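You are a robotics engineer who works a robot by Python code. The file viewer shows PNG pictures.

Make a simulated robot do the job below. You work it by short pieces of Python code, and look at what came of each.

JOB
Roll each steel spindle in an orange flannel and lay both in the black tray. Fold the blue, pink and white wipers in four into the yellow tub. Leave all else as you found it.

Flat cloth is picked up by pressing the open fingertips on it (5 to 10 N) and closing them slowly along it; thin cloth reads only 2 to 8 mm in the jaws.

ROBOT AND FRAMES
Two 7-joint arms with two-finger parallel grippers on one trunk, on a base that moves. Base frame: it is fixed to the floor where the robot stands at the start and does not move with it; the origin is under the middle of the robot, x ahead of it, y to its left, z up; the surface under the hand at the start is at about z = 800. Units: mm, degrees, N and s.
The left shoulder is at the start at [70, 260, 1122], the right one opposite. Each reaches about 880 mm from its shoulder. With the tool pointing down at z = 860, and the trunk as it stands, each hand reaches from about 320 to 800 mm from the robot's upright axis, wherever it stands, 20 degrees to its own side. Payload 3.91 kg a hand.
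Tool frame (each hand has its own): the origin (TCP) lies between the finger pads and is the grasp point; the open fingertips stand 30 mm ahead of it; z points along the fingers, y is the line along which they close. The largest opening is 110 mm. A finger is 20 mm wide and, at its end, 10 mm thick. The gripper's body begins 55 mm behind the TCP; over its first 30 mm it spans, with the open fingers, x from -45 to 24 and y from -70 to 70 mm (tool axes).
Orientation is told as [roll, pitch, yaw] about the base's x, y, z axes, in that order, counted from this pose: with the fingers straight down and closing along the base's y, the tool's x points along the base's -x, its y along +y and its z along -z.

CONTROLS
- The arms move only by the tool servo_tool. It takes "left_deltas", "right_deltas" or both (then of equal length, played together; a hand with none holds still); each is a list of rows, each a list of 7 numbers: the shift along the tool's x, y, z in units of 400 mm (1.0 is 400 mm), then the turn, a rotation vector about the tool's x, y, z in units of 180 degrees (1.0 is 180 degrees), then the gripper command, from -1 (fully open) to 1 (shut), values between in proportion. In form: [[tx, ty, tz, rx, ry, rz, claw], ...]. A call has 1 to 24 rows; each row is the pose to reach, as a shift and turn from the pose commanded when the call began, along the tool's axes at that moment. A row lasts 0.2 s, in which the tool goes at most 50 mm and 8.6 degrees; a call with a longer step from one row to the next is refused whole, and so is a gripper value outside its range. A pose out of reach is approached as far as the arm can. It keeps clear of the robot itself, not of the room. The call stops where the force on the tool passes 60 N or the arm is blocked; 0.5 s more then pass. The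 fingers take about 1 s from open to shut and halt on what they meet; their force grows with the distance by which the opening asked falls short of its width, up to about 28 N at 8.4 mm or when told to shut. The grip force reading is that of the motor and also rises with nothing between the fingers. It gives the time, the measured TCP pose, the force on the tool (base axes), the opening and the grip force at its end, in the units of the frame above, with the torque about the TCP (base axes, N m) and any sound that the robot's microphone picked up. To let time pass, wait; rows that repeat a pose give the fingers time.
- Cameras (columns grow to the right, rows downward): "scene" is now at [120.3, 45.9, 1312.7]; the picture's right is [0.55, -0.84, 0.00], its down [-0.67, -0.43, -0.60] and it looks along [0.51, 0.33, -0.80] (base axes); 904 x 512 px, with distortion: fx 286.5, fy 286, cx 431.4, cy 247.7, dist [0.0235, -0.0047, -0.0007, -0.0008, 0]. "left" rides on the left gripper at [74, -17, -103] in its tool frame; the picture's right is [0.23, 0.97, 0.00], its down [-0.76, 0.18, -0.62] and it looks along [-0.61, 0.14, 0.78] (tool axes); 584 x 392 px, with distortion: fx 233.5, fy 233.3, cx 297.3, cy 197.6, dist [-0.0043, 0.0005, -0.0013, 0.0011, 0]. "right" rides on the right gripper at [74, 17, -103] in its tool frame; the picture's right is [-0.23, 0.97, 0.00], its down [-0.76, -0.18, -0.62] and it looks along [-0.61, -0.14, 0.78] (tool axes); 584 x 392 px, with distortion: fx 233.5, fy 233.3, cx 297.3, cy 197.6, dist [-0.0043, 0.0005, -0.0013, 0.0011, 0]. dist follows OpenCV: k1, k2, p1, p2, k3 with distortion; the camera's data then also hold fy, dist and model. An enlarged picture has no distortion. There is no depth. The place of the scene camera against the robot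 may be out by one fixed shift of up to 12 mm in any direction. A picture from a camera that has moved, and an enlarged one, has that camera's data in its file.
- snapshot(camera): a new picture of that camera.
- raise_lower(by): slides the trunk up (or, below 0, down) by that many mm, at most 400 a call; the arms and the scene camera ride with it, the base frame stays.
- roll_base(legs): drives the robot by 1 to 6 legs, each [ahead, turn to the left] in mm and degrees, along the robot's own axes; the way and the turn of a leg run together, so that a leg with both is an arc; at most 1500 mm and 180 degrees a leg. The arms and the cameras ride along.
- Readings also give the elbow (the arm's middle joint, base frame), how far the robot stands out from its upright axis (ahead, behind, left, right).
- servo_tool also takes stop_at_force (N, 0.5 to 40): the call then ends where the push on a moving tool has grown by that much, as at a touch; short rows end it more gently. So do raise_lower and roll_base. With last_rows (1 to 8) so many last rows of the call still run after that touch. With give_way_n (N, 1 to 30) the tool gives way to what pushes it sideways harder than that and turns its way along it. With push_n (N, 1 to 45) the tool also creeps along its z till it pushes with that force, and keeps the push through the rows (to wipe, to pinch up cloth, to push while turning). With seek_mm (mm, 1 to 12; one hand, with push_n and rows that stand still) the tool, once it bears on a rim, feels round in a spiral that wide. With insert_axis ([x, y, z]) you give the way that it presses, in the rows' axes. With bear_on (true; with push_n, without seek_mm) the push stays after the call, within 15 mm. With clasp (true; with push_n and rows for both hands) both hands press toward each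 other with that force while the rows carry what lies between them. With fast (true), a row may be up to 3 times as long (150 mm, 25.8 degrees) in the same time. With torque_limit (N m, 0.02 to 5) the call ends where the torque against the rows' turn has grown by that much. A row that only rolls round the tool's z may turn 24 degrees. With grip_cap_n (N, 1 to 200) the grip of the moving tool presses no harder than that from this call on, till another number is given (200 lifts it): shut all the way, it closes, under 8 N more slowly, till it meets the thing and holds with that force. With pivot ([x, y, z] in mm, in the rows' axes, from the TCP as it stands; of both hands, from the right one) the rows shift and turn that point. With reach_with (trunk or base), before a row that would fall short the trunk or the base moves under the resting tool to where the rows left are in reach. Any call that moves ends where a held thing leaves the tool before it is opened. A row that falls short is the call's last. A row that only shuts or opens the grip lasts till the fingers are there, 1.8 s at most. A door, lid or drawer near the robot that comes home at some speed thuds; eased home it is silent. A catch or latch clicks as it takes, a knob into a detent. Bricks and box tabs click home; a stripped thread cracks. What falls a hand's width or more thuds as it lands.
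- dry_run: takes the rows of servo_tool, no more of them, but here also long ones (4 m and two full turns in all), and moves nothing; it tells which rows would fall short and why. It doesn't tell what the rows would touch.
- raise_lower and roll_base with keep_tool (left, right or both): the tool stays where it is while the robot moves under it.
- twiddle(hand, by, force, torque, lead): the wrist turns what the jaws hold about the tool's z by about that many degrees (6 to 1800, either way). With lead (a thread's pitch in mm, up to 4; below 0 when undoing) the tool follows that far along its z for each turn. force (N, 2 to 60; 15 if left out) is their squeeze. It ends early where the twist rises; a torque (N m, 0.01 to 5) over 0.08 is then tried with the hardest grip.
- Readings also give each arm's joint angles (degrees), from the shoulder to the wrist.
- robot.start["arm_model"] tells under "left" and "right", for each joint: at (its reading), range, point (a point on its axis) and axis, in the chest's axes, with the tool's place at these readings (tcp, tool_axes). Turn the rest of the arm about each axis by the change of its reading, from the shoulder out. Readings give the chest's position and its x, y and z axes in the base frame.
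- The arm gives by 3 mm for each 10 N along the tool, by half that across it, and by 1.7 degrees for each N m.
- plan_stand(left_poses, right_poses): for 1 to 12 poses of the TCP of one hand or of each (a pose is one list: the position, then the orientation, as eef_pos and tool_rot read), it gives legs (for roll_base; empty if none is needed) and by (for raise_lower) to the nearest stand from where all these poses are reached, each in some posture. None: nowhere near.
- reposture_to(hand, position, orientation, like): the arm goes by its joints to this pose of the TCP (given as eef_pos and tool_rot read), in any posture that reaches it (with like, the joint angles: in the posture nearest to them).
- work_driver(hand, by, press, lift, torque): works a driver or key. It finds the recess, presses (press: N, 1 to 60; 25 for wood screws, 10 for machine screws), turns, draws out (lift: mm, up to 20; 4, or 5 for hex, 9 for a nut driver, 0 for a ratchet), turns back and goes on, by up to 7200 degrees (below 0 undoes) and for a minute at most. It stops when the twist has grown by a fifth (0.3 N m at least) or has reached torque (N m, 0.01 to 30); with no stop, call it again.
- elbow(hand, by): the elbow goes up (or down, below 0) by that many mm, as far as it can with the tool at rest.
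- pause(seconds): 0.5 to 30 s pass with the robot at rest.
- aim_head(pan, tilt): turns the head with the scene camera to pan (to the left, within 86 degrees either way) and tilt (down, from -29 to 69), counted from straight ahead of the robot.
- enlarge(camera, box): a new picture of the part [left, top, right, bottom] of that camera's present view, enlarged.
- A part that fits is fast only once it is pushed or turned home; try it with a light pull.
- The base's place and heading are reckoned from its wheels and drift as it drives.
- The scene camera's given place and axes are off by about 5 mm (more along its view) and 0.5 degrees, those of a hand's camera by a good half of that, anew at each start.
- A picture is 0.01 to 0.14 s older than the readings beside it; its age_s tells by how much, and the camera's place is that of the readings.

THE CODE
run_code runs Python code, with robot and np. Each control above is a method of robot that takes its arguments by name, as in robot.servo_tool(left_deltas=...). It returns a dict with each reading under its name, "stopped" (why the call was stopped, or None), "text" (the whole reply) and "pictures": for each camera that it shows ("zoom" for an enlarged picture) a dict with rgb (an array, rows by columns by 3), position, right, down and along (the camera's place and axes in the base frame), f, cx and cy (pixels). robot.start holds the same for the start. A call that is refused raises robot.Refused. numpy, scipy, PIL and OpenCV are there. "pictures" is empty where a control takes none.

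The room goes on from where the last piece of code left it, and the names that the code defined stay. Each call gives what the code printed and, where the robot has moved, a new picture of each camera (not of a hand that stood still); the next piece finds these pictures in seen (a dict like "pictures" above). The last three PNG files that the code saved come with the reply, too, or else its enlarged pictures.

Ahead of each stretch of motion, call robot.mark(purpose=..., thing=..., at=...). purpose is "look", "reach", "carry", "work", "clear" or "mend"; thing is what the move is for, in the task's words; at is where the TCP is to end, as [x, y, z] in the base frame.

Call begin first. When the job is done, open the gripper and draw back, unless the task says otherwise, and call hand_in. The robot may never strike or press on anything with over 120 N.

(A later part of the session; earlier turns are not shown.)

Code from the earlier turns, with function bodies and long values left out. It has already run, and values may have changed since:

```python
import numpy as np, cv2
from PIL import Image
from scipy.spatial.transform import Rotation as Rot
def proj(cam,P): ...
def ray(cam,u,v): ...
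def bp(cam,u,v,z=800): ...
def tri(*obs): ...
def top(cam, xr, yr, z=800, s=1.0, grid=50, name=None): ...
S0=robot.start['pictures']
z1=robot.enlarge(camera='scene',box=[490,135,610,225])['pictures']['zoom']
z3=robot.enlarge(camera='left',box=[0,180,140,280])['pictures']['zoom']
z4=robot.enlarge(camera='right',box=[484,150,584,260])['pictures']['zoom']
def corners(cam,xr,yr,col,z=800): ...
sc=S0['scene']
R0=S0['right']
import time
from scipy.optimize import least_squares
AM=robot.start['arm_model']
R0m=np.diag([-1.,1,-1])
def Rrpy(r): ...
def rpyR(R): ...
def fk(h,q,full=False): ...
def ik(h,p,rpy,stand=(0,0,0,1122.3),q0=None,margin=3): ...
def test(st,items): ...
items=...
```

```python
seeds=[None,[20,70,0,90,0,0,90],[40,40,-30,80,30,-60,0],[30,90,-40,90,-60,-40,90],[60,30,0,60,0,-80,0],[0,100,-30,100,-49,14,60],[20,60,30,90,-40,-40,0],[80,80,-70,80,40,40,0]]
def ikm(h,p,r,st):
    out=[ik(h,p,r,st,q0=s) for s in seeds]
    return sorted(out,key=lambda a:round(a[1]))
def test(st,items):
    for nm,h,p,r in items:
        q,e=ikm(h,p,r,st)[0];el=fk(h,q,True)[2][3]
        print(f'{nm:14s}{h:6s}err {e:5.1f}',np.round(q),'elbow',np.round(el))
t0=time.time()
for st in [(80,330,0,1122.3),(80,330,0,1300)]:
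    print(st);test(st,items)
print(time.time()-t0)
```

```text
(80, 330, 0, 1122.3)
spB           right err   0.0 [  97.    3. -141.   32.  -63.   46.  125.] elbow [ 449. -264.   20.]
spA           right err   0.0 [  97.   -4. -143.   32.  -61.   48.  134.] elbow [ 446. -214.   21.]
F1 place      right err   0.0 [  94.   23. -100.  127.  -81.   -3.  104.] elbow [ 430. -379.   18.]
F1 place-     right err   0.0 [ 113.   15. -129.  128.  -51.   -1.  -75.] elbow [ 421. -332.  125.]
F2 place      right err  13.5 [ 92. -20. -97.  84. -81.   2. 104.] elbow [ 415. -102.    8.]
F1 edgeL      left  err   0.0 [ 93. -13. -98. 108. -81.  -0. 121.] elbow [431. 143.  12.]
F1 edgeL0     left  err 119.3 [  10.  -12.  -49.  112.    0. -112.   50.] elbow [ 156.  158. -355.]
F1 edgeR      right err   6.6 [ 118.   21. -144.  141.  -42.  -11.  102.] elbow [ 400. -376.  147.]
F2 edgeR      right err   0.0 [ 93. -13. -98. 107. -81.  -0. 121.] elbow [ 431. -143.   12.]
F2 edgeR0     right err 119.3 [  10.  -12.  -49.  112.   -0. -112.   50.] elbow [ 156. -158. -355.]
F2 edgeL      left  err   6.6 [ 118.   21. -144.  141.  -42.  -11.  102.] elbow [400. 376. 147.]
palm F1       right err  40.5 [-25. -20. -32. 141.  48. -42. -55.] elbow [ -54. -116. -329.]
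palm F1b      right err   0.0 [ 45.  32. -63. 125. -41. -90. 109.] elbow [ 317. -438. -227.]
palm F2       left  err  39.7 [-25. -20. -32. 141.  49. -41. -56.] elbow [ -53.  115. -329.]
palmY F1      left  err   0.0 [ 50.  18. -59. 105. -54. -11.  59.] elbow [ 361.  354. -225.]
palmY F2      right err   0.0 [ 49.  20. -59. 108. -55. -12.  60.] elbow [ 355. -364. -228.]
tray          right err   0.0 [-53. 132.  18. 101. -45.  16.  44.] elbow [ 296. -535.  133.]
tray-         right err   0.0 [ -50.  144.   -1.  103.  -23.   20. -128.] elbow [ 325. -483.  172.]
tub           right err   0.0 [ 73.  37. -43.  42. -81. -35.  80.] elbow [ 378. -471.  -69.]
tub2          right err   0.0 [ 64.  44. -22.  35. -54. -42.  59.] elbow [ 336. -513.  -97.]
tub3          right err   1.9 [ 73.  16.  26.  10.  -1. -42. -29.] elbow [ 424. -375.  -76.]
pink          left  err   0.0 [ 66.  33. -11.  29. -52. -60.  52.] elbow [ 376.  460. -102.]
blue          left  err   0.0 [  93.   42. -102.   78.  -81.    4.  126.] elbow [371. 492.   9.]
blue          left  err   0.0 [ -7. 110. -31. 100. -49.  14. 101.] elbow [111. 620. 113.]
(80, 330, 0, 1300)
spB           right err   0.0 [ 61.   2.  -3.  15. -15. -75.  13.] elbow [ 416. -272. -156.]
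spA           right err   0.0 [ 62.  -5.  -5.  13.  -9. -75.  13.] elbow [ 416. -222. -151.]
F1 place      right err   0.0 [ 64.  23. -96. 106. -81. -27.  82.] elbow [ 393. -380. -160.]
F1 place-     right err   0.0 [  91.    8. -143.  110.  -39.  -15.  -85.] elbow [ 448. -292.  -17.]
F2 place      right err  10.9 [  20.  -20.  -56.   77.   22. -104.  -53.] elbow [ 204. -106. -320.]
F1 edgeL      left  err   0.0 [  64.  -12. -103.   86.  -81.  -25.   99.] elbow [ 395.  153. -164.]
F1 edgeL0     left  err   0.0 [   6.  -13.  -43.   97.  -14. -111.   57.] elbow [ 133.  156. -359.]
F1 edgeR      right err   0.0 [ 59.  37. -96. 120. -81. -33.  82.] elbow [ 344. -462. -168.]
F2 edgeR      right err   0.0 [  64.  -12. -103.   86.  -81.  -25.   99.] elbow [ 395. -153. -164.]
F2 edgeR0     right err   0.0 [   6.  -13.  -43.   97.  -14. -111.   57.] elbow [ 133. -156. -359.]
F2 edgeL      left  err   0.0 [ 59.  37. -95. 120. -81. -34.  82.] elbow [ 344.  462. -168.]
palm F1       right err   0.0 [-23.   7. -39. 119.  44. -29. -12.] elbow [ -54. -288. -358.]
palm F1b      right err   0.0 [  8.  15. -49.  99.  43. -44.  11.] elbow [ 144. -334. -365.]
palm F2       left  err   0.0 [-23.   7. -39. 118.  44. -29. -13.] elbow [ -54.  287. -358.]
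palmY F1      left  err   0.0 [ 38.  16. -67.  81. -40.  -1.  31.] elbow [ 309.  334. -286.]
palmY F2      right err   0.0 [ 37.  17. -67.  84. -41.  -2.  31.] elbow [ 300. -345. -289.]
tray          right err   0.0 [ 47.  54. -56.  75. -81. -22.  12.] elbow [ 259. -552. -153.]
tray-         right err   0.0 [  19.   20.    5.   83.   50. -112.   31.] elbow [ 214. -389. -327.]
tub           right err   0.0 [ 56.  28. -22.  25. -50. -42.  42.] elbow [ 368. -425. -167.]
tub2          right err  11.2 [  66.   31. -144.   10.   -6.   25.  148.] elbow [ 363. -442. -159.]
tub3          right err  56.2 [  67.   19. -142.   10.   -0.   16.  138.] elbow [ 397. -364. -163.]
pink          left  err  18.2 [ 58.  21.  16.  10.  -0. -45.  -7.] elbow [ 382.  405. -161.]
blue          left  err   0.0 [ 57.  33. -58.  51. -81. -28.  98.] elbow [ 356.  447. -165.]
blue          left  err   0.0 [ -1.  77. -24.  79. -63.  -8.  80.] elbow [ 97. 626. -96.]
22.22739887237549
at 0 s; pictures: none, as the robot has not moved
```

```python
def bfk(h,Q):
    m=AM[h];N=len(Q);R=np.tile(np.eye(3),(N,1,1));t=np.zeros((N,3));pts=[];axs=[]
    for i in range(7):
        p=np.array(m['point'][i]);a=np.array(m['axis'][i]);a=a/np.linalg.norm(a)
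        pts.append(R@p+t);axs.append(R@a)
        th=np.radians(Q[:,i]-m['at'][i]);K=np.array([[0,-a[2],a[1]],[a[2],0,-a[0]],[-a[1],a[0],0]])
        Ri=np.eye(3)+np.sin(th)[:,None,None]*K+(1-np.cos(th))[:,None,None]*(K@K)
        t=np.einsum('nij,nj->ni',R,p-Ri@p)+t;R=R@Ri
    return R@np.array(m['tcp'])+t,R@np.array(m['tool_axes']).T,np.stack(pts,1),np.stack(axs,1)
def bik(h,P,R,Q,margin=4,it=60):
    rg=np.array(AM[h]['range']);lo=rg[:,0]+margin;hi=rg[:,1]-margin;Q=np.clip(Q.copy(),lo,hi)
    for k in range(it):
        p,r,pts,ax=bfk(h,Q)
        e=np.concatenate([P-p,300*Rot.from_matrix(R@r.transpose(0,2,1)).as_rotvec()],1)
        J=np.concatenate([np.cross(ax,p[:,None]-pts),300*ax],2).transpose(0,2,1)
        W=np.ones_like(Q)
        for _ in range(2):
            Jw=J*W[:,None,:]
            dq=np.einsum('nji,nj->ni',Jw,np.linalg.solve(Jw@Jw.transpose(0,2,1)+100*np.eye(6),e[...,None])[...,0])
            W=W*~(((Q<=lo+1e-6)&(dq<0))|((Q>=hi-1e-6)&(dq>0)))
        dq=np.degrees(dq);s=np.maximum(1,np.abs(dq).max(1,keepdims=True)/15)
        Q=np.clip(Q+dq/s,lo,hi)
    p,r,pts,ax=bfk(h,Q)
    e=np.concatenate([P-p,300*Rot.from_matrix(R@r.transpose(0,2,1)).as_rotvec()],1)
    return Q,np.linalg.norm(e,axis=1),pts[:,3]
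SEEDS={'up':[-9,130,9,111,-72,35,123],'out':[40,60,-60,90,-75,-20,80],'fw':[80,10,-100,100,-75,-10,100],'dn':[10,10,-30,80,0,-100,30]}
def rmap(h,rpy,zc,seed,z=835):
    xs=np.arange(850,299,-50);ys=np.arange(700,-351,-50)
    X,Y=np.meshgrid(xs,ys,indexing='ij');P=np.stack([X.ravel(),Y.ravel(),np.full(X.size,z-zc)],1).astype(float)
    Q,e,el=bik(h,P,np.tile(Rrpy(rpy),(len(P),1,1)),np.tile(np.array(SEEDS[seed],float),(len(P),1)))
    return xs,ys,(e<1.5).reshape(X.shape)
for zc in (1122,1200,1280):
  for yaw in (0,-45,-90):
    ms={s:rmap('left',[0,0,yaw],zc,s) for s in SEEDS}
    print('zc',zc,'yaw',yaw,'  y from 700 to -350;  up | out | fw | dn')
    xs=ms['up'][0]
    for i,x in enumerate(xs):
        print(x,' | '.join(''.join('#' if b else ('.' if y else ':') for b,y in zip(ms[s][2][i],ms[s][1])) for s in SEEDS))
```

```text
.....
400 #########.....:....... | #################..... | #################..... | ..............:.......
350 ########......:....... | #..#####..#######..... | #..#####..#######..... | ..............:.......
300 ######........:....... | ####.#.......###...... | ###..#.......###...... | ..............:.......
zc 1200 yaw 0   y from 700 to -350;  up | out | fw | dn
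850 ..............:....... | ..............:....... | ..............:....... | ..............:.......
800 ..............:....... | ..............:....... | ..............:....... | ..............:.......
750 ..............:....... | ..............:....... | ..............:....... | ..............:.......
700 ..............:....... | ........##....:....... | ........##....:....... | .....#########:.......
650 ..............:....... | ....##########:....... | ....##########:....... | ...############.......
600 ..............:....... | ..#############....... | ..#############....... | .####.........#.......
550 ..............:....... | .###############...... | .###############...... | ###...........:.......
500 ..............:....... | ############..:.#..... | ############..:.#..... | ##............:.......
450 ..####........:....... | ##########....:....... | ##########....:....... | #.............:.......
400 #######.......:....... | #########.....:....... | #########.....:....... | ..............:.......
350 #######.......:....... | ########......:....... | ########......:....... | ..............:.......
300 #######.......:....... | #######.......:....... | #######.......:....... | ..............:.......
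zc 1200 yaw -45   y from 700 to -350;  up | out | fw | dn
850 ..............:....... | ..............:....... | ..............:....... | ..............:.......
800 ..............:....... | ..............:....... | ..............:....... | ..............:.......
750 ..............:....... | ..............:....... | ..............:....... | ..............:.......
700 ..............:....... | ........##....:....... | ........##....:....... | .....#########:.......
650 ..............:....... | ....##########:....... | ....##########:....... | ...############.......
600 ..............:....... | ..#############....... | ..#############....... | .####.........#.......
550 ..............:....... | .###############...... | .###############...... | ###...........:.......
500 ..............:....... | #################..... | #################..... | ##............:.......
450 ..####........:....... | #################..... | #################..... | #.............:.......
400 #######.......:....... | #################..... | #################..... | ..............:.......
350 #######.......:....... | #################..... | #################..... | ..............:.......
300 #######.......:....... | #######....#..:....... | #######.......:....... | ..............:.......
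zc 1200 yaw -90   y from 700 to -350;  up | out | fw | dn
850 ..............:....... | ..............:....... | ..............:....... | ..............:.......
800 ..............:....... | ..............:....... | ..............:....... | ..............:.......
750 ..............:....... | ..............:....... | ..............:....... | ..............:.......
700 ..............:....... | ........##....:....... | ........##....:....... | .....#########:.......
650 ..............:....... | ....##########:....... | ....##########:....... | ...############.......
600 ..............:....... | ..#############....... | ..#############....... | .####.........#.......
550 ..............:....... | .###############...... | .###############...... | ###...........:.......
500 ..............:....... | #################..... | #################..... | ##............:.......
450 ..####........:....... | #################..... | #################..... | #.............:.......
400 #######.......:....... | #################..... | #################..... | ..............:.......
350 #######.......:....... | #################..... | #################..... | ..............:.......
300 #######.......:....... | #######....#####...... | #######....#####...... | ..............:.......
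zc 1280 yaw 0   y from 700 to -350;  up | out | fw | dn
850 ..............:....... | ..............:....... | ..............:....... | ..............:.......
800 ..............:....... | ..............:....... | ..............:....... | ..............:.......
750 ..............:....... | ..............:....... | ..............:....... | ..............:.......
700 ..............:....... | .......###....:....... | ..............:....... | .......#####..:.......
650 ..............:....... | .....########.:....... | .....########.:....... | ....###########.......
600 ..............:....... | ...############....... | ...############....... | ..#############.......
550 ..............:....... | .###############...... | .###############...... | .##############.......
500 ..............:....... | ################...... | ################...... | #####........###......
450 ..............:....... | ############..:.#..... | ############..:.#..... | ####..........:##.....
400 ..............:....... | ##########....:....... | ##########....:....... | ###...........:.#.....
350 ..............:....... | #########.....:....... | #########.....:....... | ##............:.......
300 ###...........:....... | #########.....:....... | #########.....:....... | #.............:.......
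zc 1280 yaw -45   y from 700 to -350;  up | out | fw | dn
850 ..............:....... | ..............:....... | ..............:....... | ..............:.......
800 ..............:....... | ..............:....... | ..............:....... | ..............:.......
750 ..............:....... | ..............:....... | ..............:....... | ..............:.......
700 ..............:....... | ..............:....... | ..............:....... | .......#####..:.......
650 ..............:....... | .....########.:....... | .....########.:....... | ....###########.......
600 ..............:....... | ...############....... | ...############....... | ..#############.......
550 ..............:....... | .###############...... | .###############...... | .##############.......
500 ..............:....... | ################...... | ################...... | #####........###......
450 ..............:....... | #################..... | #################..... | ####..........:##.....
400 ..............:....... | #################..... | #################..... | ###...........:.#.....
350 ..............:....... | #################..... | #################..... | ##............:.......
300 ###...........:....... | #################..... | #################..... | #.............:.......
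zc 1280 yaw -90   y from 700 to -350;  up | out | fw | dn
850 ..............:....... | ..............:....... | ..............:....... | ..............:.......
800 ..............:....... | ..............:....... | ..............:....... | ..............:.......
750 ..............:....... | ..............:....... | ..............:....... | ..............:.......
700 ..............:....... | ..............:....... | ..............:....... | .......#####..:.......
650 ..............:....... | .....########.:....... | .....########.:....... | ....###########.......
600 ..............:....... | ...############....... | ...############....... | ..#############.......
550 ..............:....... | .###############...... | .###############...... | .##############.......
500 ..............:....... | ################...... | ################...... | #####........###......
450 ..............:....... | #################..... | #################..... | ####..........:##.....
400 ..............:....... | #################..... | #################..... | ###...........:.#.....
350 ..............:....... | #################..... | #################..... | ##............:.......
300 .##...........:....... | #################..... | #################..... | #.............:.......
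at 0 s; pictures: none, as the robot has not moved
```

```python
robot.mark(purpose='look',thing='floor to the left of the robot',at=[383,522,1064])
r=robot.aim_head(pan=86,tilt=25);print(r['text'])
```

```text
t: 1.6
left_eef_pos: [383.0, 521.9, 1064.3]
left_tool_rot: [-0.1, 0.0, 0.0]
left_contact_force: [-0.1, 0.0, -0.1]
left_ft_torque: [0.0, -0.01, -0.01]
left_gripper_width: 110.0
left_grip_force: 0.1
left_joint angles: [-8.7, 129.5, 8.8, 111.0, -71.7, 35.3, 123.1]
left_elbow: [137.0, 549.0, 1359.0]
right_eef_pos: [446.5, -381.9, 1071.3]
right_tool_rot: [-0.1, 0.0, -0.1]
right_contact_force: [0.2, 0.0, 0.1]
right_ft_torque: [0.0, 0.02, 0.0]
right_gripper_width: 110.0
right_grip_force: 0.1
right_joint angles: [-29.6, 136.3, 40.6, 113.4, -73.2, 35.7, 146.7]
right_elbow: [232.0, -507.0, 1361.0]
trunk travel left (down, up): [-632.0, 308.0]
robot x, y, heading: [1.7, -0.2, -0.1]
stands out: [500.0, 280.0, 630.0, 590.0]
chest position: [0.1, 0.1, 1122.3]
chest axes: [[1.0, 0.0, -0.0001], [0.0, 1.0, -0.0001], [0.0001, 0.0001, 1.0]]
head pan, tilt: [85.9, 25.0]
at 2 s; pictures: scene
```

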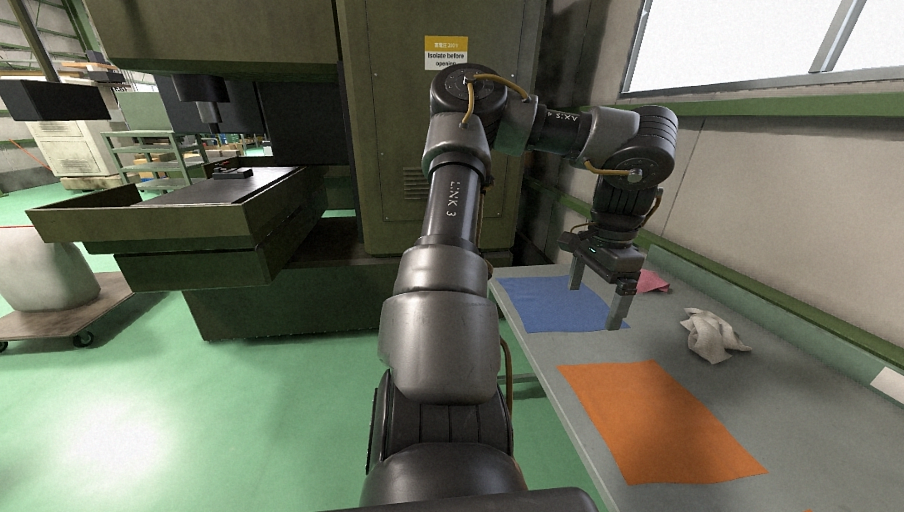

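```python
S1=seen['scene'];print(S1['position'])
print('foot',bp(S1,205,340,0),bp(S1,380,332,0),'trolley',bp(S1,80,347,0))
for z in (800,900,1000,1100): print(z,bp(S1,245,208,z),bp(S1,28,210,z),bp(S1,300,168,z))
def show(h,rpys,zc,seed='out',z=835):
    ms=[rmap(h,r,zc,seed,z) for r in rpys]
    print(h,'zc',zc,rpys)
    for i,x in enumerate(ms[0][0]):
        print(x,' | '.join(''.join('#' if b else ('.' if y else ':') for b,y in zip(m[2][i],m[1])) for m in ms))
for zc in (1122,1220):
    show('left',[[0,0,0],[0,0,-90],[0,0,-180],[0,-25,-90],[0,-55,0]],zc)
    show('left',[[0,0,0],[0,0,-90],[0,0,-180],[0,-25,-90],[0,-55,0]],zc,'up')
```

```text
[  57.8  106.1 1359.8]
foot [-1320.5  1687.4     0. ] [-183.1 1672.7    0. ] trolley [-2059.  1686.     0.]
800 [-1018.3  2002.4   800. ] [-2299.7  2032.    800. ] [-1183.7  3547.7   800. ]
900 [-826.1 1663.7  900. ] [-1878.5  1687.9   900. ] [-961.9 2932.9  900. ]
1000 [-633.9 1324.9 1000. ] [-1457.4  1343.9  1000. ] [-740.2 2318.1 1000. ]
1100 [-441.6  986.2 1100. ] [-1036.3   999.9  1100. ] [-518.4 1703.3 1100. ]
left zc 1122 [[0, 0, 0], [0, 0, -90], [0, 0, -180], [0, -25, -90], [0, -55, 0]]
850 ..............:....... | ..............:....... | ..............:....... | ..............:....... | ....##########:.......
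800 ..............:....... | ..............:....... | ..............:....... | ..............:....... | ..##############......
750 ..............:....... | ..............:....... | ..............:....... | ..............:....... | .################.....
700 .......#####..:....... | .......#####..:....... | .......#####..:....... | .......#########...... | ##################....
650 ....###########....... | ....###########....... | ....###########....... | .....############..... | ##################....
600 ..#############....... | ..#############....... | ..#############....... | ....##############.... | ############..:.##....
550 .###############...... | .###############...... | .###############...... | ...################... | ##########....:...#...
500 ###########...:....... | #################..... | #################..... | ..#################... | #########..######.#...
450 #########.....:....... | #################..... | #################..... | .##################... | ########...###:..#....
400 ########......:....... | #################..... | #################..... | .##################... | ######........:.......
350 ##.#####......:....... | #..#####..#######..... | #..#####..#######..... | ###################... | #####.........:.......
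300 ####.#........:....... | ####.#.......###...... | ####.#.......###...... | ########......#####... | #####.........:.......
left zc 1122 [[0, 0, 0], [0, 0, -90], [0, 0, -180], [0, -25, -90], [0, -55, 0]]
850 ..............:....... | ..............:....... | ..............:....... | ..............:....... | ..............:.......
800 ..............:....... | ..............:....... | ..............:....... | ..............:....... | ..............:.......
750 ..............:....... | ..............:....... | ..............:....... | ..............:....... | ..............:.......
700 ..............:....... | ..............:....... | ..............:....... | ..............:....... | ..............:.......
650 ..............:....... | ..............:....... | ..............:....... | ..............:....... | ..............:.......
600 ..............:....... | ..............:....... | ..............:....... | ..............:....... | ..###.........:.......
550 ...###........:....... | ...###........:....... | ...###........:....... | .....###......:....... | ######........:.......
500 .#######......:....... | .#######......:....... | .#######......:....... | ...######.....:....... | ######........:.......
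450 ########......:....... | ########......:....... | ########......:....... | .#########....:....... | ######........:.......
400 ########......:....... | #########.....:....... | #########.....:....... | ##########....:....... | ######........:.......
350 ########......:....... | ########......:....... | ########......:....... | ###########...:....... | #####.........:.......
300 ######........:....... | ######........:....... | ######........:....... | ########......:....... | #####.........:.......
left zc 1220 [[0, 0, 0], [0, 0, -90], [0, 0, -180], [0, -25, -90], [0, -55, 0]]
850 ..............:....... | ..............:....... | ..............:....... | ..............:....... | .......#####..:.......
800 ..............:....... | ..............:....... | ..............:....... | ..............:....... | ....###########.......
750 ..............:....... | ..............:....... | ..............:....... | ..............:....... | ..##############......
700 ..............:....... | ..............:....... | ..............:....... | ........######:....... | .################.....
650 ....##########:....... | ....##########:....... | ....##########:....... | .....############..... | ##################....
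600 ..#############....... | ..#############....... | ..#############....... | ....#############..... | ##################....
550 .###############...... | .###############...... | .###############...... | ..################.... | ##################....
500 #################..... | #################..... | #################..... | ..#################... | ##################....
450 ##########....:....... | #################..... | #################..... | .##################... | ##################....
400 #########.....:....... | #################..... | #################..... | ###################... | ##################....
350 ########......:....... | #################..... | #################..... | ###################... | ###########...:.......
300 ########......:....... | #########.######...... | #########.######...... | ###################... | ########...#..:.......
left zc 1220 [[0, 0, 0], [0, 0, -90], [0, 0, -180], [0, -25, -90], [0, -55, 0]]
850 ..............:....... | ..............:....... | ..............:....... | ..............:....... | ..............:.......
800 ..............:....... | ..............:....... | ..............:....... | ..............:....... | ..............:.......
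750 ..............:....... | ..............:....... | ..............:....... | ..............:....... | ..............:.......
700 ..............:....... | ..............:....... | ..............:....... | ..............:....... | ..............:.......
650 ..............:....... | ..............:....... | ..............:....... | ..............:....... | ..............:.......
600 ..............:....... | ..............:....... | ..............:....... | ..............:....... | ..............:.......
550 ..............:....... | ..............:....... | ..............:....... | ..............:....... | ##............:.......
500 ..............:....... | ..............:....... | ..............:....... | ..............:....... | ####..........:.......
450 ..............:....... | ..............:....... | ..............:....... | ..............:....... | ######........:.......
400 .####.........:....... | .####.........:....... | .####.........:....... | ..............:....... | #######.......:.......
350 ######........:....... | ######........:....... | ######........:....... | ..#####.......:....... | #########.....:.......
300 ######........:....... | ######........:....... | ######........:....... | #######.......:....... | ########......:.......
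at 2 s; pictures: none, as the robot has not moved
```

```python
robot.mark(purpose='reach',thing='steel spindles and orange flannels (stand at the bench)',at=[485,-52,1151])
r=robot.roll_base(legs=[[0,83.5],[332,0],[0,-83.4]]);print(r['stopped'],r['robot x, y, heading'])
if r['stopped'] is None:
    r=robot.raise_lower(by=80)
    r=robot.aim_head(pan=0,tilt=52)
print(r['text'])
```

```text
None [42.0, 331.8, 0.5]
t: 14.3
left_eef_pos: [419.6, 856.0, 1144.5]
left_tool_rot: [-0.1, 0.0, 0.4]
left_contact_force: [0.0, -0.3, -0.2]
left_ft_torque: [0.04, 0.0, -0.01]
left_gripper_width: 110.0
left_grip_force: 0.1
left_joint angles: [-8.7, 129.6, 8.9, 111.0, -71.7, 35.4, 123.3]
left_elbow: [174.0, 882.0, 1440.0]
right_eef_pos: [488.2, -47.6, 1150.6]
right_tool_rot: [-0.1, 0.0, 0.3]
right_contact_force: [-0.1, 0.0, -0.4]
right_ft_torque: [0.0, -0.01, 0.0]
right_gripper_width: 110.0
right_grip_force: 0.1
right_joint angles: [-29.4, 136.3, 40.3, 113.5, -73.0, 35.6, 146.7]
right_elbow: [275.0, -174.0, 1441.0]
trunk travel left (down, up): [-712.0, 228.0]
robot x, y, heading: [42.0, 331.8, 0.6]
stands out: [500.0, 280.0, 630.0, 590.0]
chest position: [39.9, 332.3, 1202.0]
chest axes: [[1.0, 0.0068, -0.0001], [-0.0068, 1.0, -0.0001], [0.0001, 0.0001, 1.0]]
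head pan, tilt: [-0.1, 52.0]
at 14 s; pictures: scene, right, left
```

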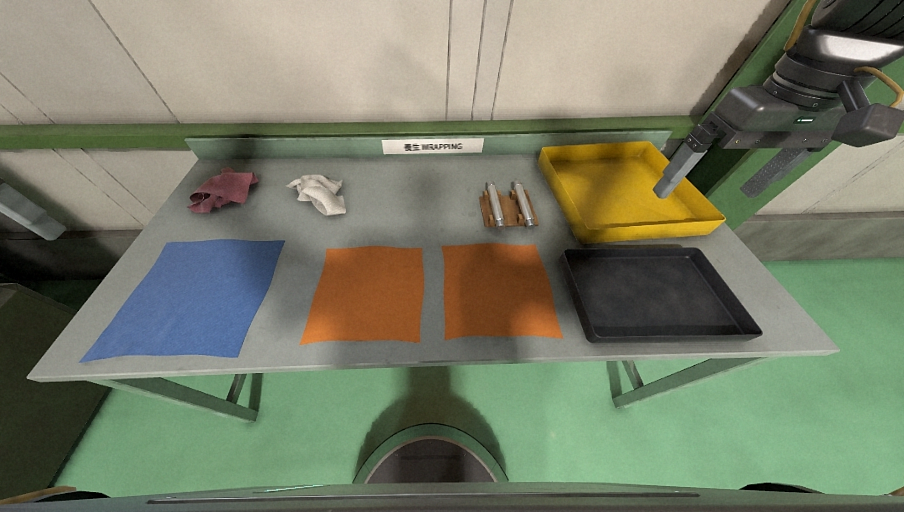

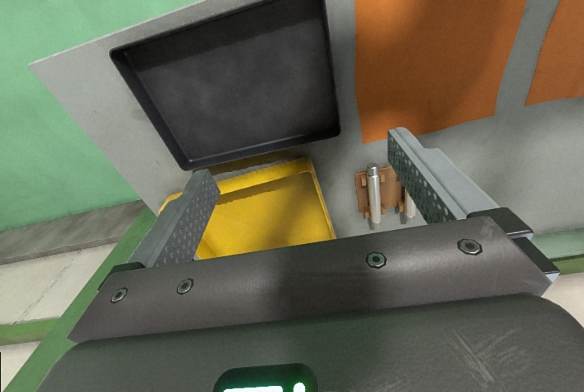

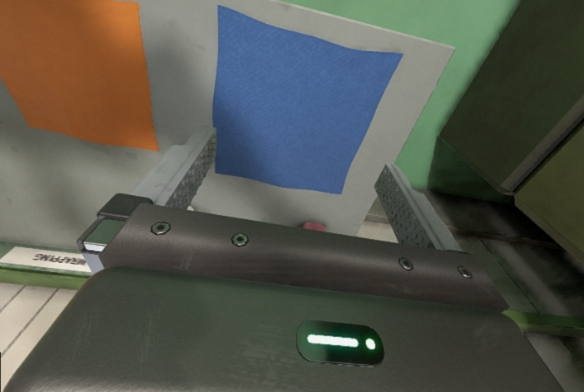

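```python
S2=dict(seen)
top(S2['scene'],(300,1100),(-520,1150),s=0.9,grid=100,name='top.png')
zs=robot.enlarge(camera='scene',box=[450,165,570,245])['pictures']['zoom']
zr=robot.enlarge(camera='right',box=[335,150,435,235])['pictures']['zoom']
a=top(zs,(660,920),(0,220),z=828.5,s=3,grid=20,name='t.png');b=top(zr,(660,920),(0,220),z=828.5,s=3,grid=20,name='t.png')
Image.fromarray(np.hstack([a,b])).save('sp.png')
zg=robot.enlarge(camera='scene',box=[640,0,904,220])['pictures']['zoom'];Image.fromarray(zg['rgb']).save('g.png')
import os;os.remove('t.png')
for nm,xr,yr,col,c2 in [('F1',(350,700),(20,330),'orange','right'),('F2',(350,700),(330,650),'orange','left'),('blue',(330,720),(680,1080),'blue','left')]:
    print(nm,corners(S2['scene'],xr,yr,col).tolist(),corners(S2[c2],xr,yr,col).tolist())
```

```text
F1 [[396.0, 306.5], [401.5, 59.0], [651.5, 63.0], [645.5, 308.0]] [[476.5, 301.0], [420.0, 54.0], [655.0, 55.5], [651.5, 302.5]]
F2 [[384.5, 606.5], [389.0, 360.0], [638.5, 364.0], [635.0, 608.0]] [[390.5, 606.0], [434.0, 407.0], [642.5, 361.5], [637.5, 603.5]]
blue [[350.0, 1025.0], [358.5, 724.0], [661.0, 728.5], [650.5, 1029.0]] [[358.0, 1018.5], [366.0, 721.0], [663.5, 725.0], [655.0, 1018.0]]
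at 14 s; pictures: top.png, sp.png, g.png
```

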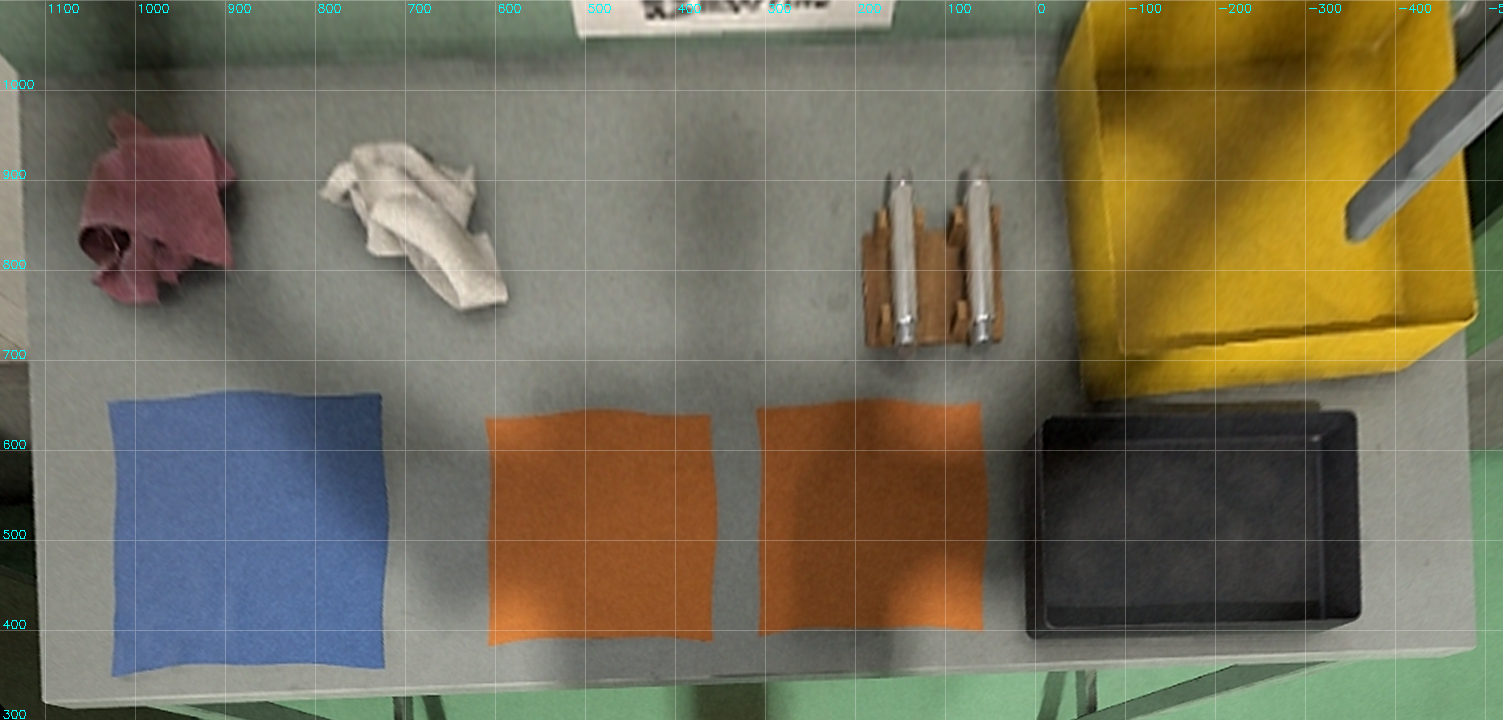

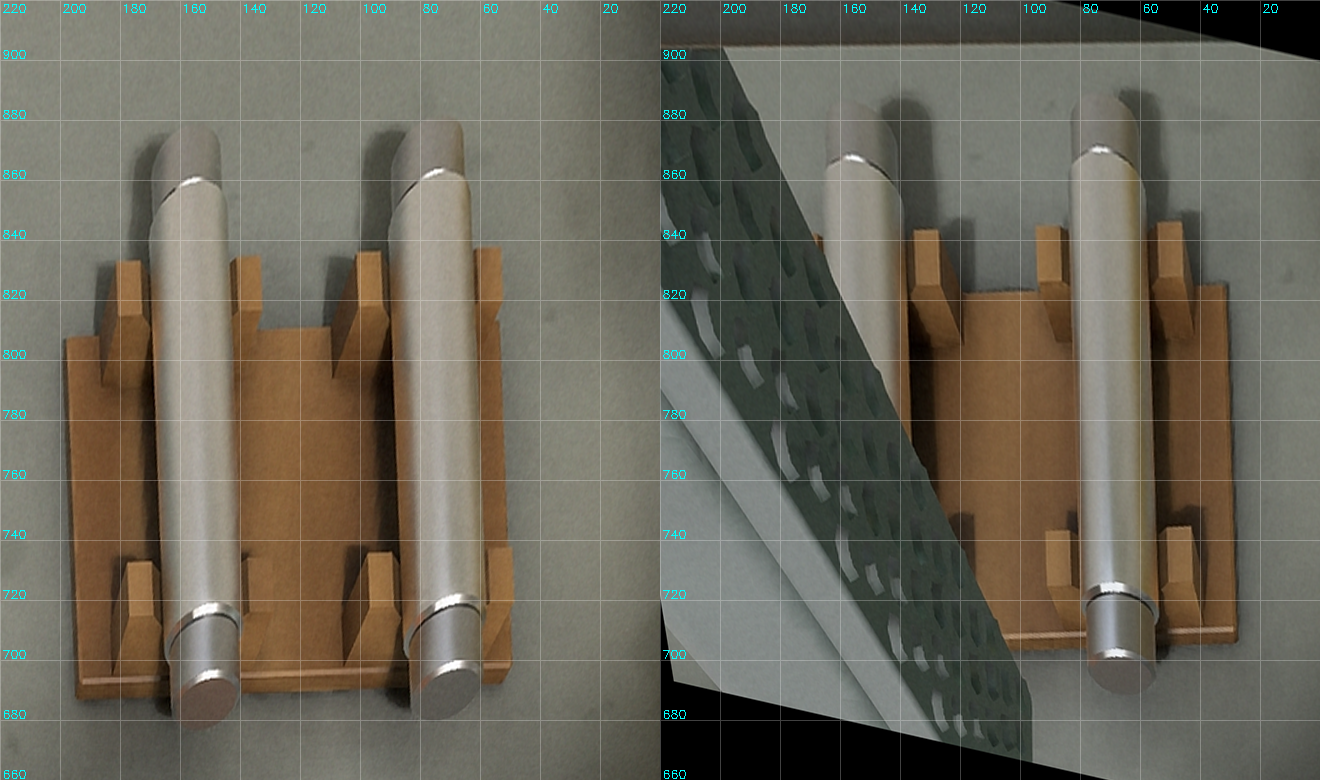

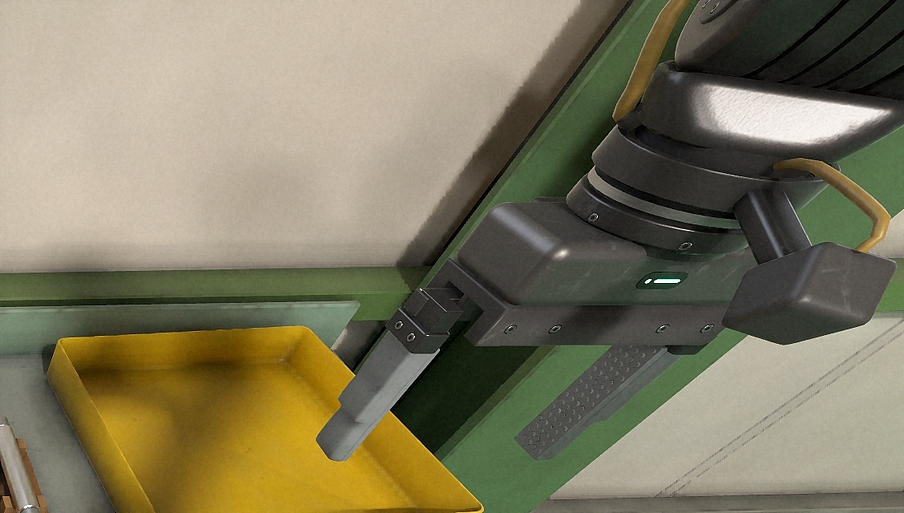

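```python
from scipy.spatial.transform import Slerp
from scipy.interpolate import PchipInterpolator
LAST=dict(r)
CMD={}
def meas(h): return np.array(LAST[h+'_eef_pos'],float),Rrpy(LAST[h+'_tool_rot'])
GW={'left':110.,'right':110.}
def sync(h=None):
    for k in ([h] if h else ['left','right']): CMD[k]=meas(k)
sync()
def claw(w): return float(np.clip(1-2*w/110,-1,1))
def asR(o): 
    o=np.array(o,float); return Rrpy(o) if o.shape==(3,) else o
def plan(wps,v=45,w=7.5,ease=True,smooth=True,minrows=2):
    """wps: {hand:[(pos,ori,width),...]} equal lengths -> {hand:[(p,R,width)]} rows"""
    H=list(wps);n=len(wps[H[0]]);K={}
    for h in H:
        P=[CMD[h][0]];R=[CMD[h][1]];G=[GW[h]]
        for p,o,g in wps[h]:
            P.append(P[-1] if p is None else np.array(p,float));R.append(R[-1] if o is None else asR(o));G.append(G[-1] if g is None else g)
        K[h]=(np.array(P),Rot.from_matrix(np.array(R)),np.array(G,float))
    vs=np.broadcast_to(np.array(v,float),(n,))
    T=[0]
    for i in range(n):
        T.append(T[-1]+max([0.3]+[max(np.linalg.norm(K[h][0][i+1]-K[h][0][i])/vs[i],np.degrees((K[h][1][i+1]*K[h][1][i].inv()).magnitude())/w,abs(K[h][2][i+1]-K[h][2][i])/25) for h in H]))
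    T=np.array(T);N=max(minrows,int(np.ceil(T[-1]+(1 if ease else 0)-1e-6)))
    while True:
        sp=np.ones(N)
        if ease and N>=4: sp[0]=0.55;sp[-1]=0.45
        s=np.minimum(np.cumsum(sp)/sp.sum()*T[-1],T[-1]);out={};ok=True
        for h in H:
            P,R,G=K[h]
            p=PchipInterpolator(T,P)(s) if smooth and n>1 else np.stack([np.interp(s,T,P[:,k]) for k in range(3)],1)
            rr=Slerp(T,R)(s);g=np.interp(s,T,G)
            dp=np.linalg.norm(np.diff(np.vstack([P[0],p]),axis=0),axis=1).max()
            ra=Rot.concatenate([R[0],rr]);da=np.degrees((ra[1:]*ra[:-1].inv()).magnitude()).max()
            if dp>49 or da>8.4: ok=False
            out[h]=list(zip(p,rr.as_matrix(),g))
        if ok: return out
        N+=1
def torows(h,rows):
    p0,R0=CMD[h]
    return [[*map(float,R0.T@(p-p0)/400),*map(float,Rot.from_matrix(R0.T@R).as_rotvec()/np.pi),claw(g)] for p,R,g in rows]
def brief(r,H=('left','right')):
    s=f"t {r['t']} stopped {r['stopped']}"
    for h in H: s+=f"\n {h} {r[h+'_eef_pos']} {r[h+'_tool_rot']} F{r[h+'_contact_force']} T{r[h+'_ft_torque']} w{r[h+'_gripper_width']} g{r[h+'_grip_force']} q{np.round(r[h+'_joint angles']).astype(int).tolist()}"
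    known=('t:','left_','right_','trunk travel','robot x','stands out','chest ','head pan')
    ex=[l for l in r['text'].split('\n') if l and not l.startswith(known)]
    print(s+('\n  '+' | '.join(ex) if ex else ''))
def play(rows,quiet=False,**kw):
    global LAST
    H=list(rows);N=len(rows[H[0]]);nch=int(np.ceil(N/24));sz=int(np.ceil(N/nch))
    for a in range(0,N,sz):
        r=robot.servo_tool(**{h+'_deltas':torows(h,rows[h][a:a+sz]) for h in H},**kw);LAST=dict(r)
        bad=False
        for h in H:
            p,R,g=rows[h][a:a+sz][-1];GW[h]=g
            err=np.linalg.norm(meas(h)[0]-p)
            if r['stopped'] or 'push_n' in kw or err>8:
                sync(h)
                if err>8 and 'push_n' not in kw and not r['stopped']: print('!!',h,'off by',round(err,1));bad=True
            else: CMD[h]=(np.array(p),np.array(R))
        if r['stopped'] or bad: break
    if not quiet or r['stopped'] or bad: brief(r,H)
    return r
def go(v=45,w=7.5,smooth=True,kw={},quiet=False,**wps): return play(plan(wps,v,w,smooth=smooth),quiet=quiet,**kw)
def dry(**wps):
    d={h+'_deltas':torows(h,[(np.array(p,float),asR(o),g) for p,o,g in wps[h]]) for h in wps}
    print(robot.dry_run(**d)['text'])
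def stand(): 
    c=LAST['chest position'];return (c[0],c[1],LAST['robot x, y, heading'][2],c[2])
def post(h,p,o,n=300,seed=0,top_=5):
    st=stand();Rz=Rot.from_euler('z',st[2],degrees=True).as_matrix()
    pl=Rz.T@(np.array(p,float)-[st[0],st[1],st[3]]);Rl=Rz.T@asR(o);rg=np.array(AM[h]['range'])
    rs=np.random.RandomState(seed);Q=rs.uniform([-10,-10,-130,30,-80,-80,-100],[110,80,20,130,40,40,150],(n,7))
    Q,e,el=bik(h,np.tile(pl,(n,1)),np.tile(Rl,(n,1,1)),Q,margin=2)
    m=np.minimum(Q-rg[:,0],rg[:,1]-Q).min(1);m[e>1.5]=-e[e>1.5];i=np.argsort(-m)[:top_]
    return [(np.round(Q[k]).tolist(),round(float(m[k]),1),np.round(el[k]).tolist()) for k in i]
oG=[0,-20,2];zG=Rrpy(oG)[:,2];cA=np.array([782,151,828.5]);gA=cA-23*zG
pre=gA-110*zG
print(gA,pre)
oP=[0,-20,91.2];cP=np.array([500,180,815]);gP=cP-23*Rrpy(oP)[:,2]
for p,o in [(pre,oG),(gA,oG),(gP,oP)]:
    for s in post('right',p,o,top_=3): print(s)
    print()
dry(right=[(pre,oG,56),(gA,oG,56),(gA+[0,0,60],oG,56),(gP+[0,0,60],oP,56),(gP,oP,56)])
```

```text
[774.1 150.7 850.1] [736.5 149.4 953.5]
([102.0, 17.0, -117.0, 73.0, -59.0, 2.0, 147.0], 24.8, [435.0, -343.0, 66.0])
([102.0, 17.0, -117.0, 72.0, -60.0, 1.0, 146.0], 24.4, [435.0, -343.0, 64.0])
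([102.0, 17.0, -117.0, 72.0, -60.0, 1.0, 146.0], 24.2, [435.0, -344.0, 64.0])

([88.0, 10.0, -115.0, 50.0, -54.0, 1.0, 134.0], 30.3, [447.0, -300.0, -26.0])
([88.0, 10.0, -115.0, 50.0, -54.0, 1.0, 133.0], 30.1, [447.0, -300.0, -27.0])
([87.0, 10.0, -114.0, 49.0, -55.0, 0.0, 132.0], 29.4, [446.0, -301.0, -29.0])

([86.0, 37.0, -109.0, 112.0, -52.0, -5.0, 70.0], 32.3, [388.0, -464.0, -34.0])
([86.0, 37.0, -110.0, 112.0, -51.0, -5.0, 70.0], 32.3, [389.0, -464.0, -33.0])
([86.0, 37.0, -109.0, 112.0, -52.0, -5.0, 70.0], 32.2, [388.0, -464.0, -34.0])

right hand would fall short: row 1, 2, 3, 4, 5 (row 1: joint 1, 2 at its end (1 is at the shoulder); short by 154.0 mm and 8.0 degrees; another posture of the arm reaches the last pose; with reach_with the robot looks for a place from which the rows are in reach)
at 14 s; pictures: scene
```

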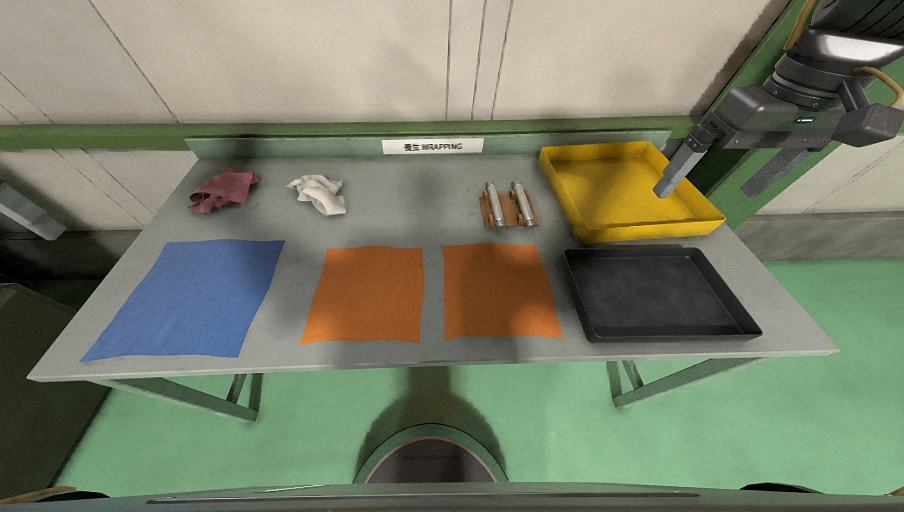

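```python
robot.mark(purpose='reach',thing='first steel spindle',at=gA.tolist())
try:
    r=robot.reposture_to(hand='right',position=pre.tolist(),orientation=oG,like=[95,20,-105,73,-65,-3,138]);LAST=dict(r);sync('right');brief(r)
except robot.Refused as e: print('refused',e)
```

```text
t 19.6 stopped None
 left [419.6, 855.6, 1144.8] [-0.1, 0.0, 0.4] F[0.2, -0.2, 0.1] T[0.01, 0.02, -0.01] w110.0 g0.0 q[-9, 130, 9, 111, -72, 36, 123]
 right [737.0, 149.4, 953.2] [0.1, -20.0, 1.9] F[0.3, 0.0, 0.5] T[-0.01, 0.06, 0.0] w110.0 g0.0 q[96, 18, -102, 69, -70, -6, 139]
at 20 s; pictures: scene, right
```

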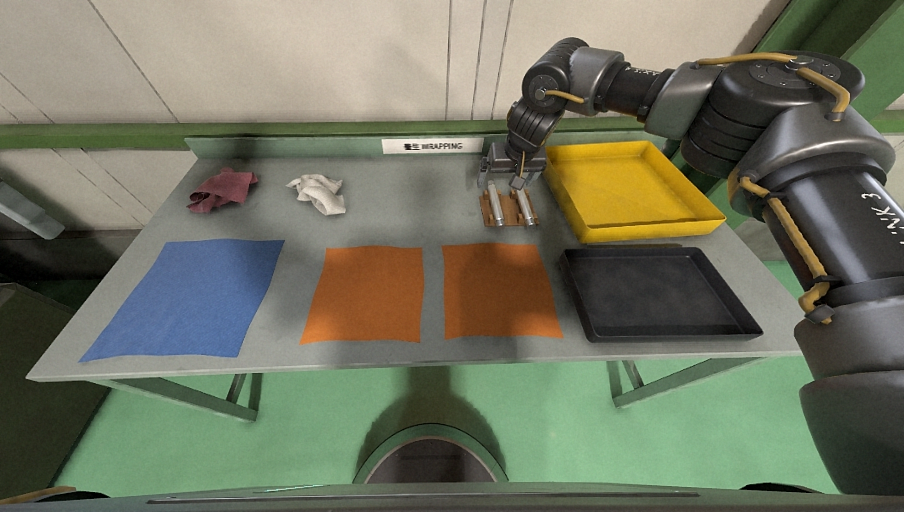

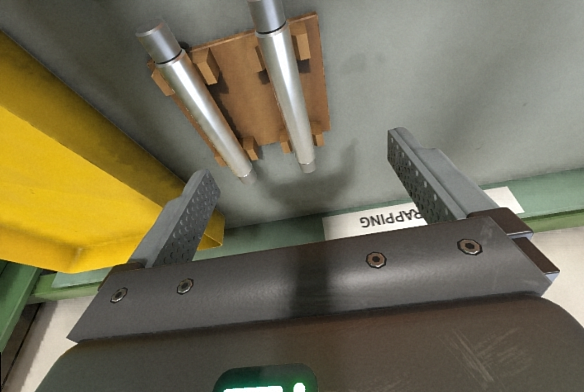

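```python
c=seen['right'];top(c,(660,920),(0,220),z=828.5,s=3,grid=20,name='sp.png')
# fingertip corners check for hand camera calibration
p,R=meas('right')
for s in (1,-1):
    print([proj(c,p+R@np.array([x,s*55,30])).round(1).tolist() for x in (10,-10)])
zz=robot.enlarge(camera='right',box=[170,110,440,230])['pictures']['zoom']
im=zz['rgb'].copy()
for s in (1,-1):
    for x in (10,-10):
        for y in (55,65):
            cv2.circle(im,tuple(np.round(proj(zz,p+R@np.array([x,s*y,30]))).astype(int)),2,(255,0,0),-1)
Image.fromarray(im).save('f.png')
dry(right=[(gA,oG,56),(gA+[0,0,60],oG,56),(gP+[0,0,60],oP,56),(gP,oP,56)])
```

```text
[[385.3, 128.0], [385.2, 157.7]]
[[211.3, 165.2], [224.1, 189.3]]
every row is in reach
at 20 s; pictures: scene, sp.png, f.png
```

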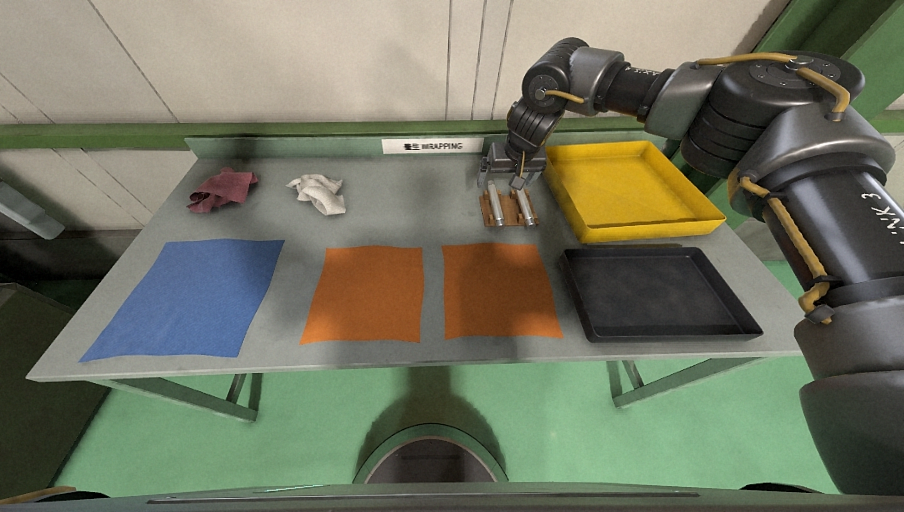

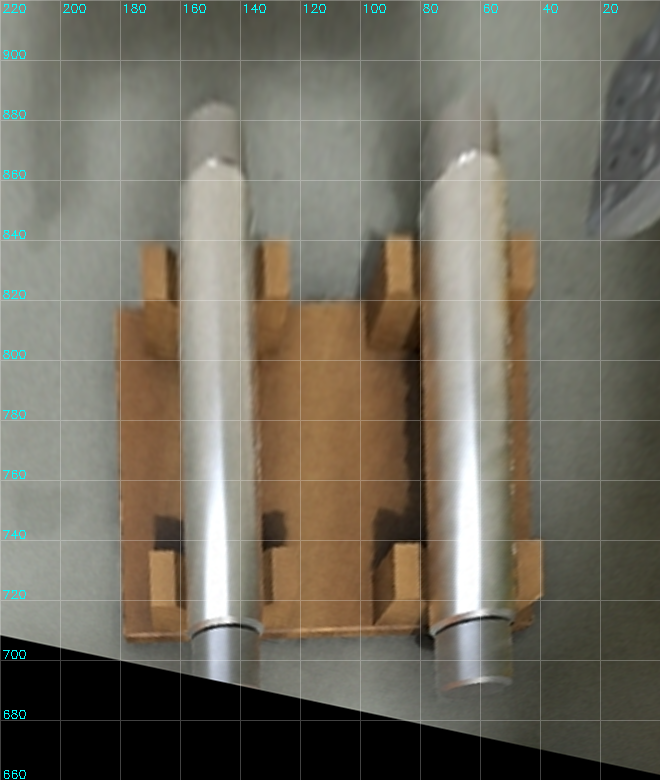

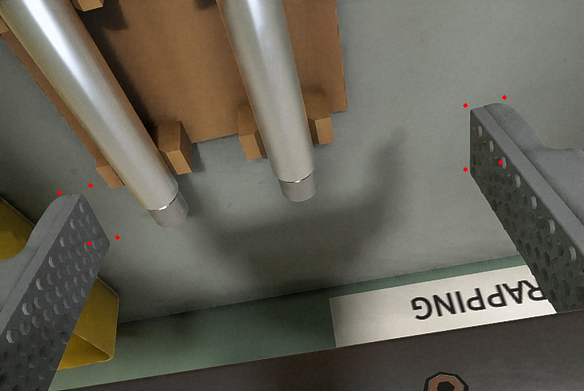

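```python
cA=np.array([782,149,828.5]);gA=cA-22*zG
robot.mark(purpose='reach',thing='first steel spindle',at=gA.tolist())
go(right=[(gA-45*zG,oG,52),(gA,oG,52)],v=[35,18])
def grip(n=3,**w):
    rows={h:[(CMD[h][0],CMD[h][1],GW[h]+(w[h]-GW[h])*min(1,(k+1)/max(1,n-1))) for k in range(n)] for h in w}
    return play(rows)
r=grip(3,right=0)
if 20<r['right_gripper_width']<28:
    robot.mark(purpose='carry',thing='first steel spindle',at=gP.tolist())
    go(right=[(gA+[0,0,45],oG,0),(gA+[-70,5,75],[0,-20,15],0),(gP+[0,0,35],oP,0)],v=[22,35,40])
```

```text
t 21.2 stopped None
 right [774.2, 148.7, 849.5] [0.0, -19.9, 2.0] F[-0.2, 0.0, 0.4] T[0.0, -0.01, 0.0] w52.2 g0.0 q[85, 11, -106, 47, -58, -4, 127]
  right joints allow a turn about the tool's z of: [260.0, -320.0]
t 22.6 stopped None
 right [774.3, 148.4, 849.3] [-0.1, -19.9, 2.0] F[-0.4, -2.3, 1.1] T[-0.08, -0.04, -0.06] w24.6 g28.4 q[85, 11, -106, 47, -59, -4, 127]
  right joints allow a turn about the tool's z of: [260.0, -320.0]
t 26.2 stopped None
 right [499.4, 172.2, 871.1] [-0.1, -20.0, 91.3] F[-0.1, -0.1, -6.8] T[0.02, -0.01, 0.0] w24.6 g28.3 q[89, 38, -107, 115, -55, -3, 74]
  right joints allow a turn about the tool's z of: [100.0, -250.0]
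at 26 s; pictures: scene, right
```

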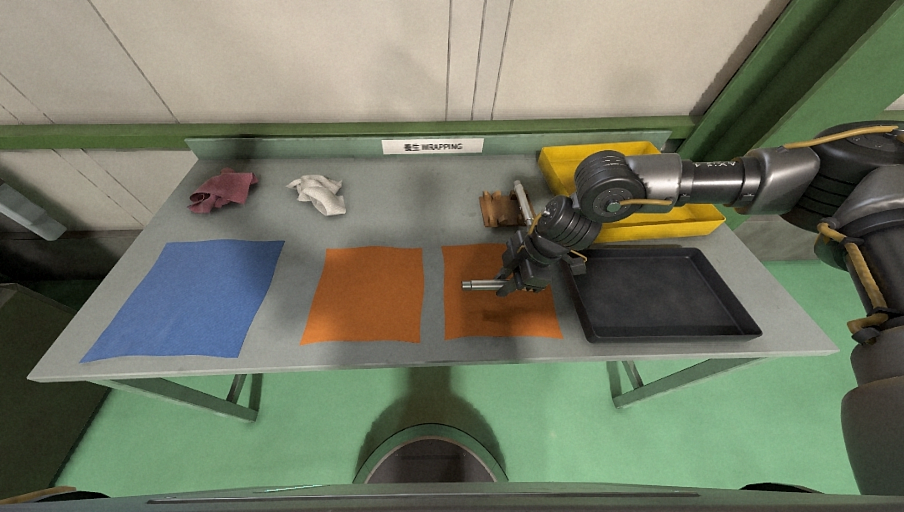

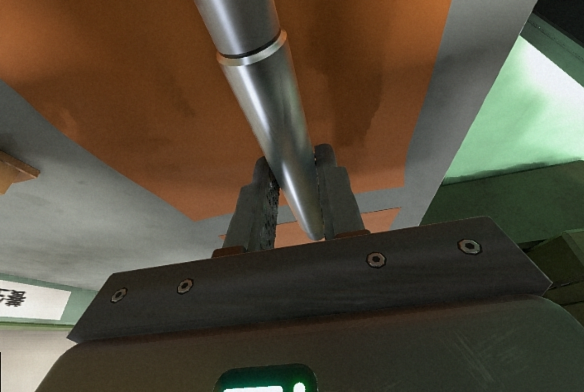

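```python
c=seen['scene'];p,R=meas('right');cc=p+22*R[:,2]
print(cc,proj(c,cc+[-2,90,0]),proj(c,cc+[2,-90,0]),proj(seen['right'],cc+[1.5,-72,0]))
gP=np.array([500,180,815])-22*Rrpy(oP)[:,2]
robot.mark(purpose='carry',thing='first steel spindle',at=gP.tolist())
r=go(right=[(gP+[0,0,-3],oP,0)],v=6,kw=dict(stop_at_force=5))
```

```text
[499.3 179.7 850.4] [461.2 284.8] [543.5 283.7] [255.8  46.5]
t 28.3 stopped None
 right [499.8, 172.0, 832.6] [-0.1, -19.9, 91.2] F[-0.2, -0.1, -6.0] T[-0.02, -0.04, -0.01] w24.6 g27.7 q[84, 37, -108, 111, -52, -5, 70]
  right joints allow a turn about the tool's z of: [100.0, -250.0]
at 28 s; pictures: scene, right
```

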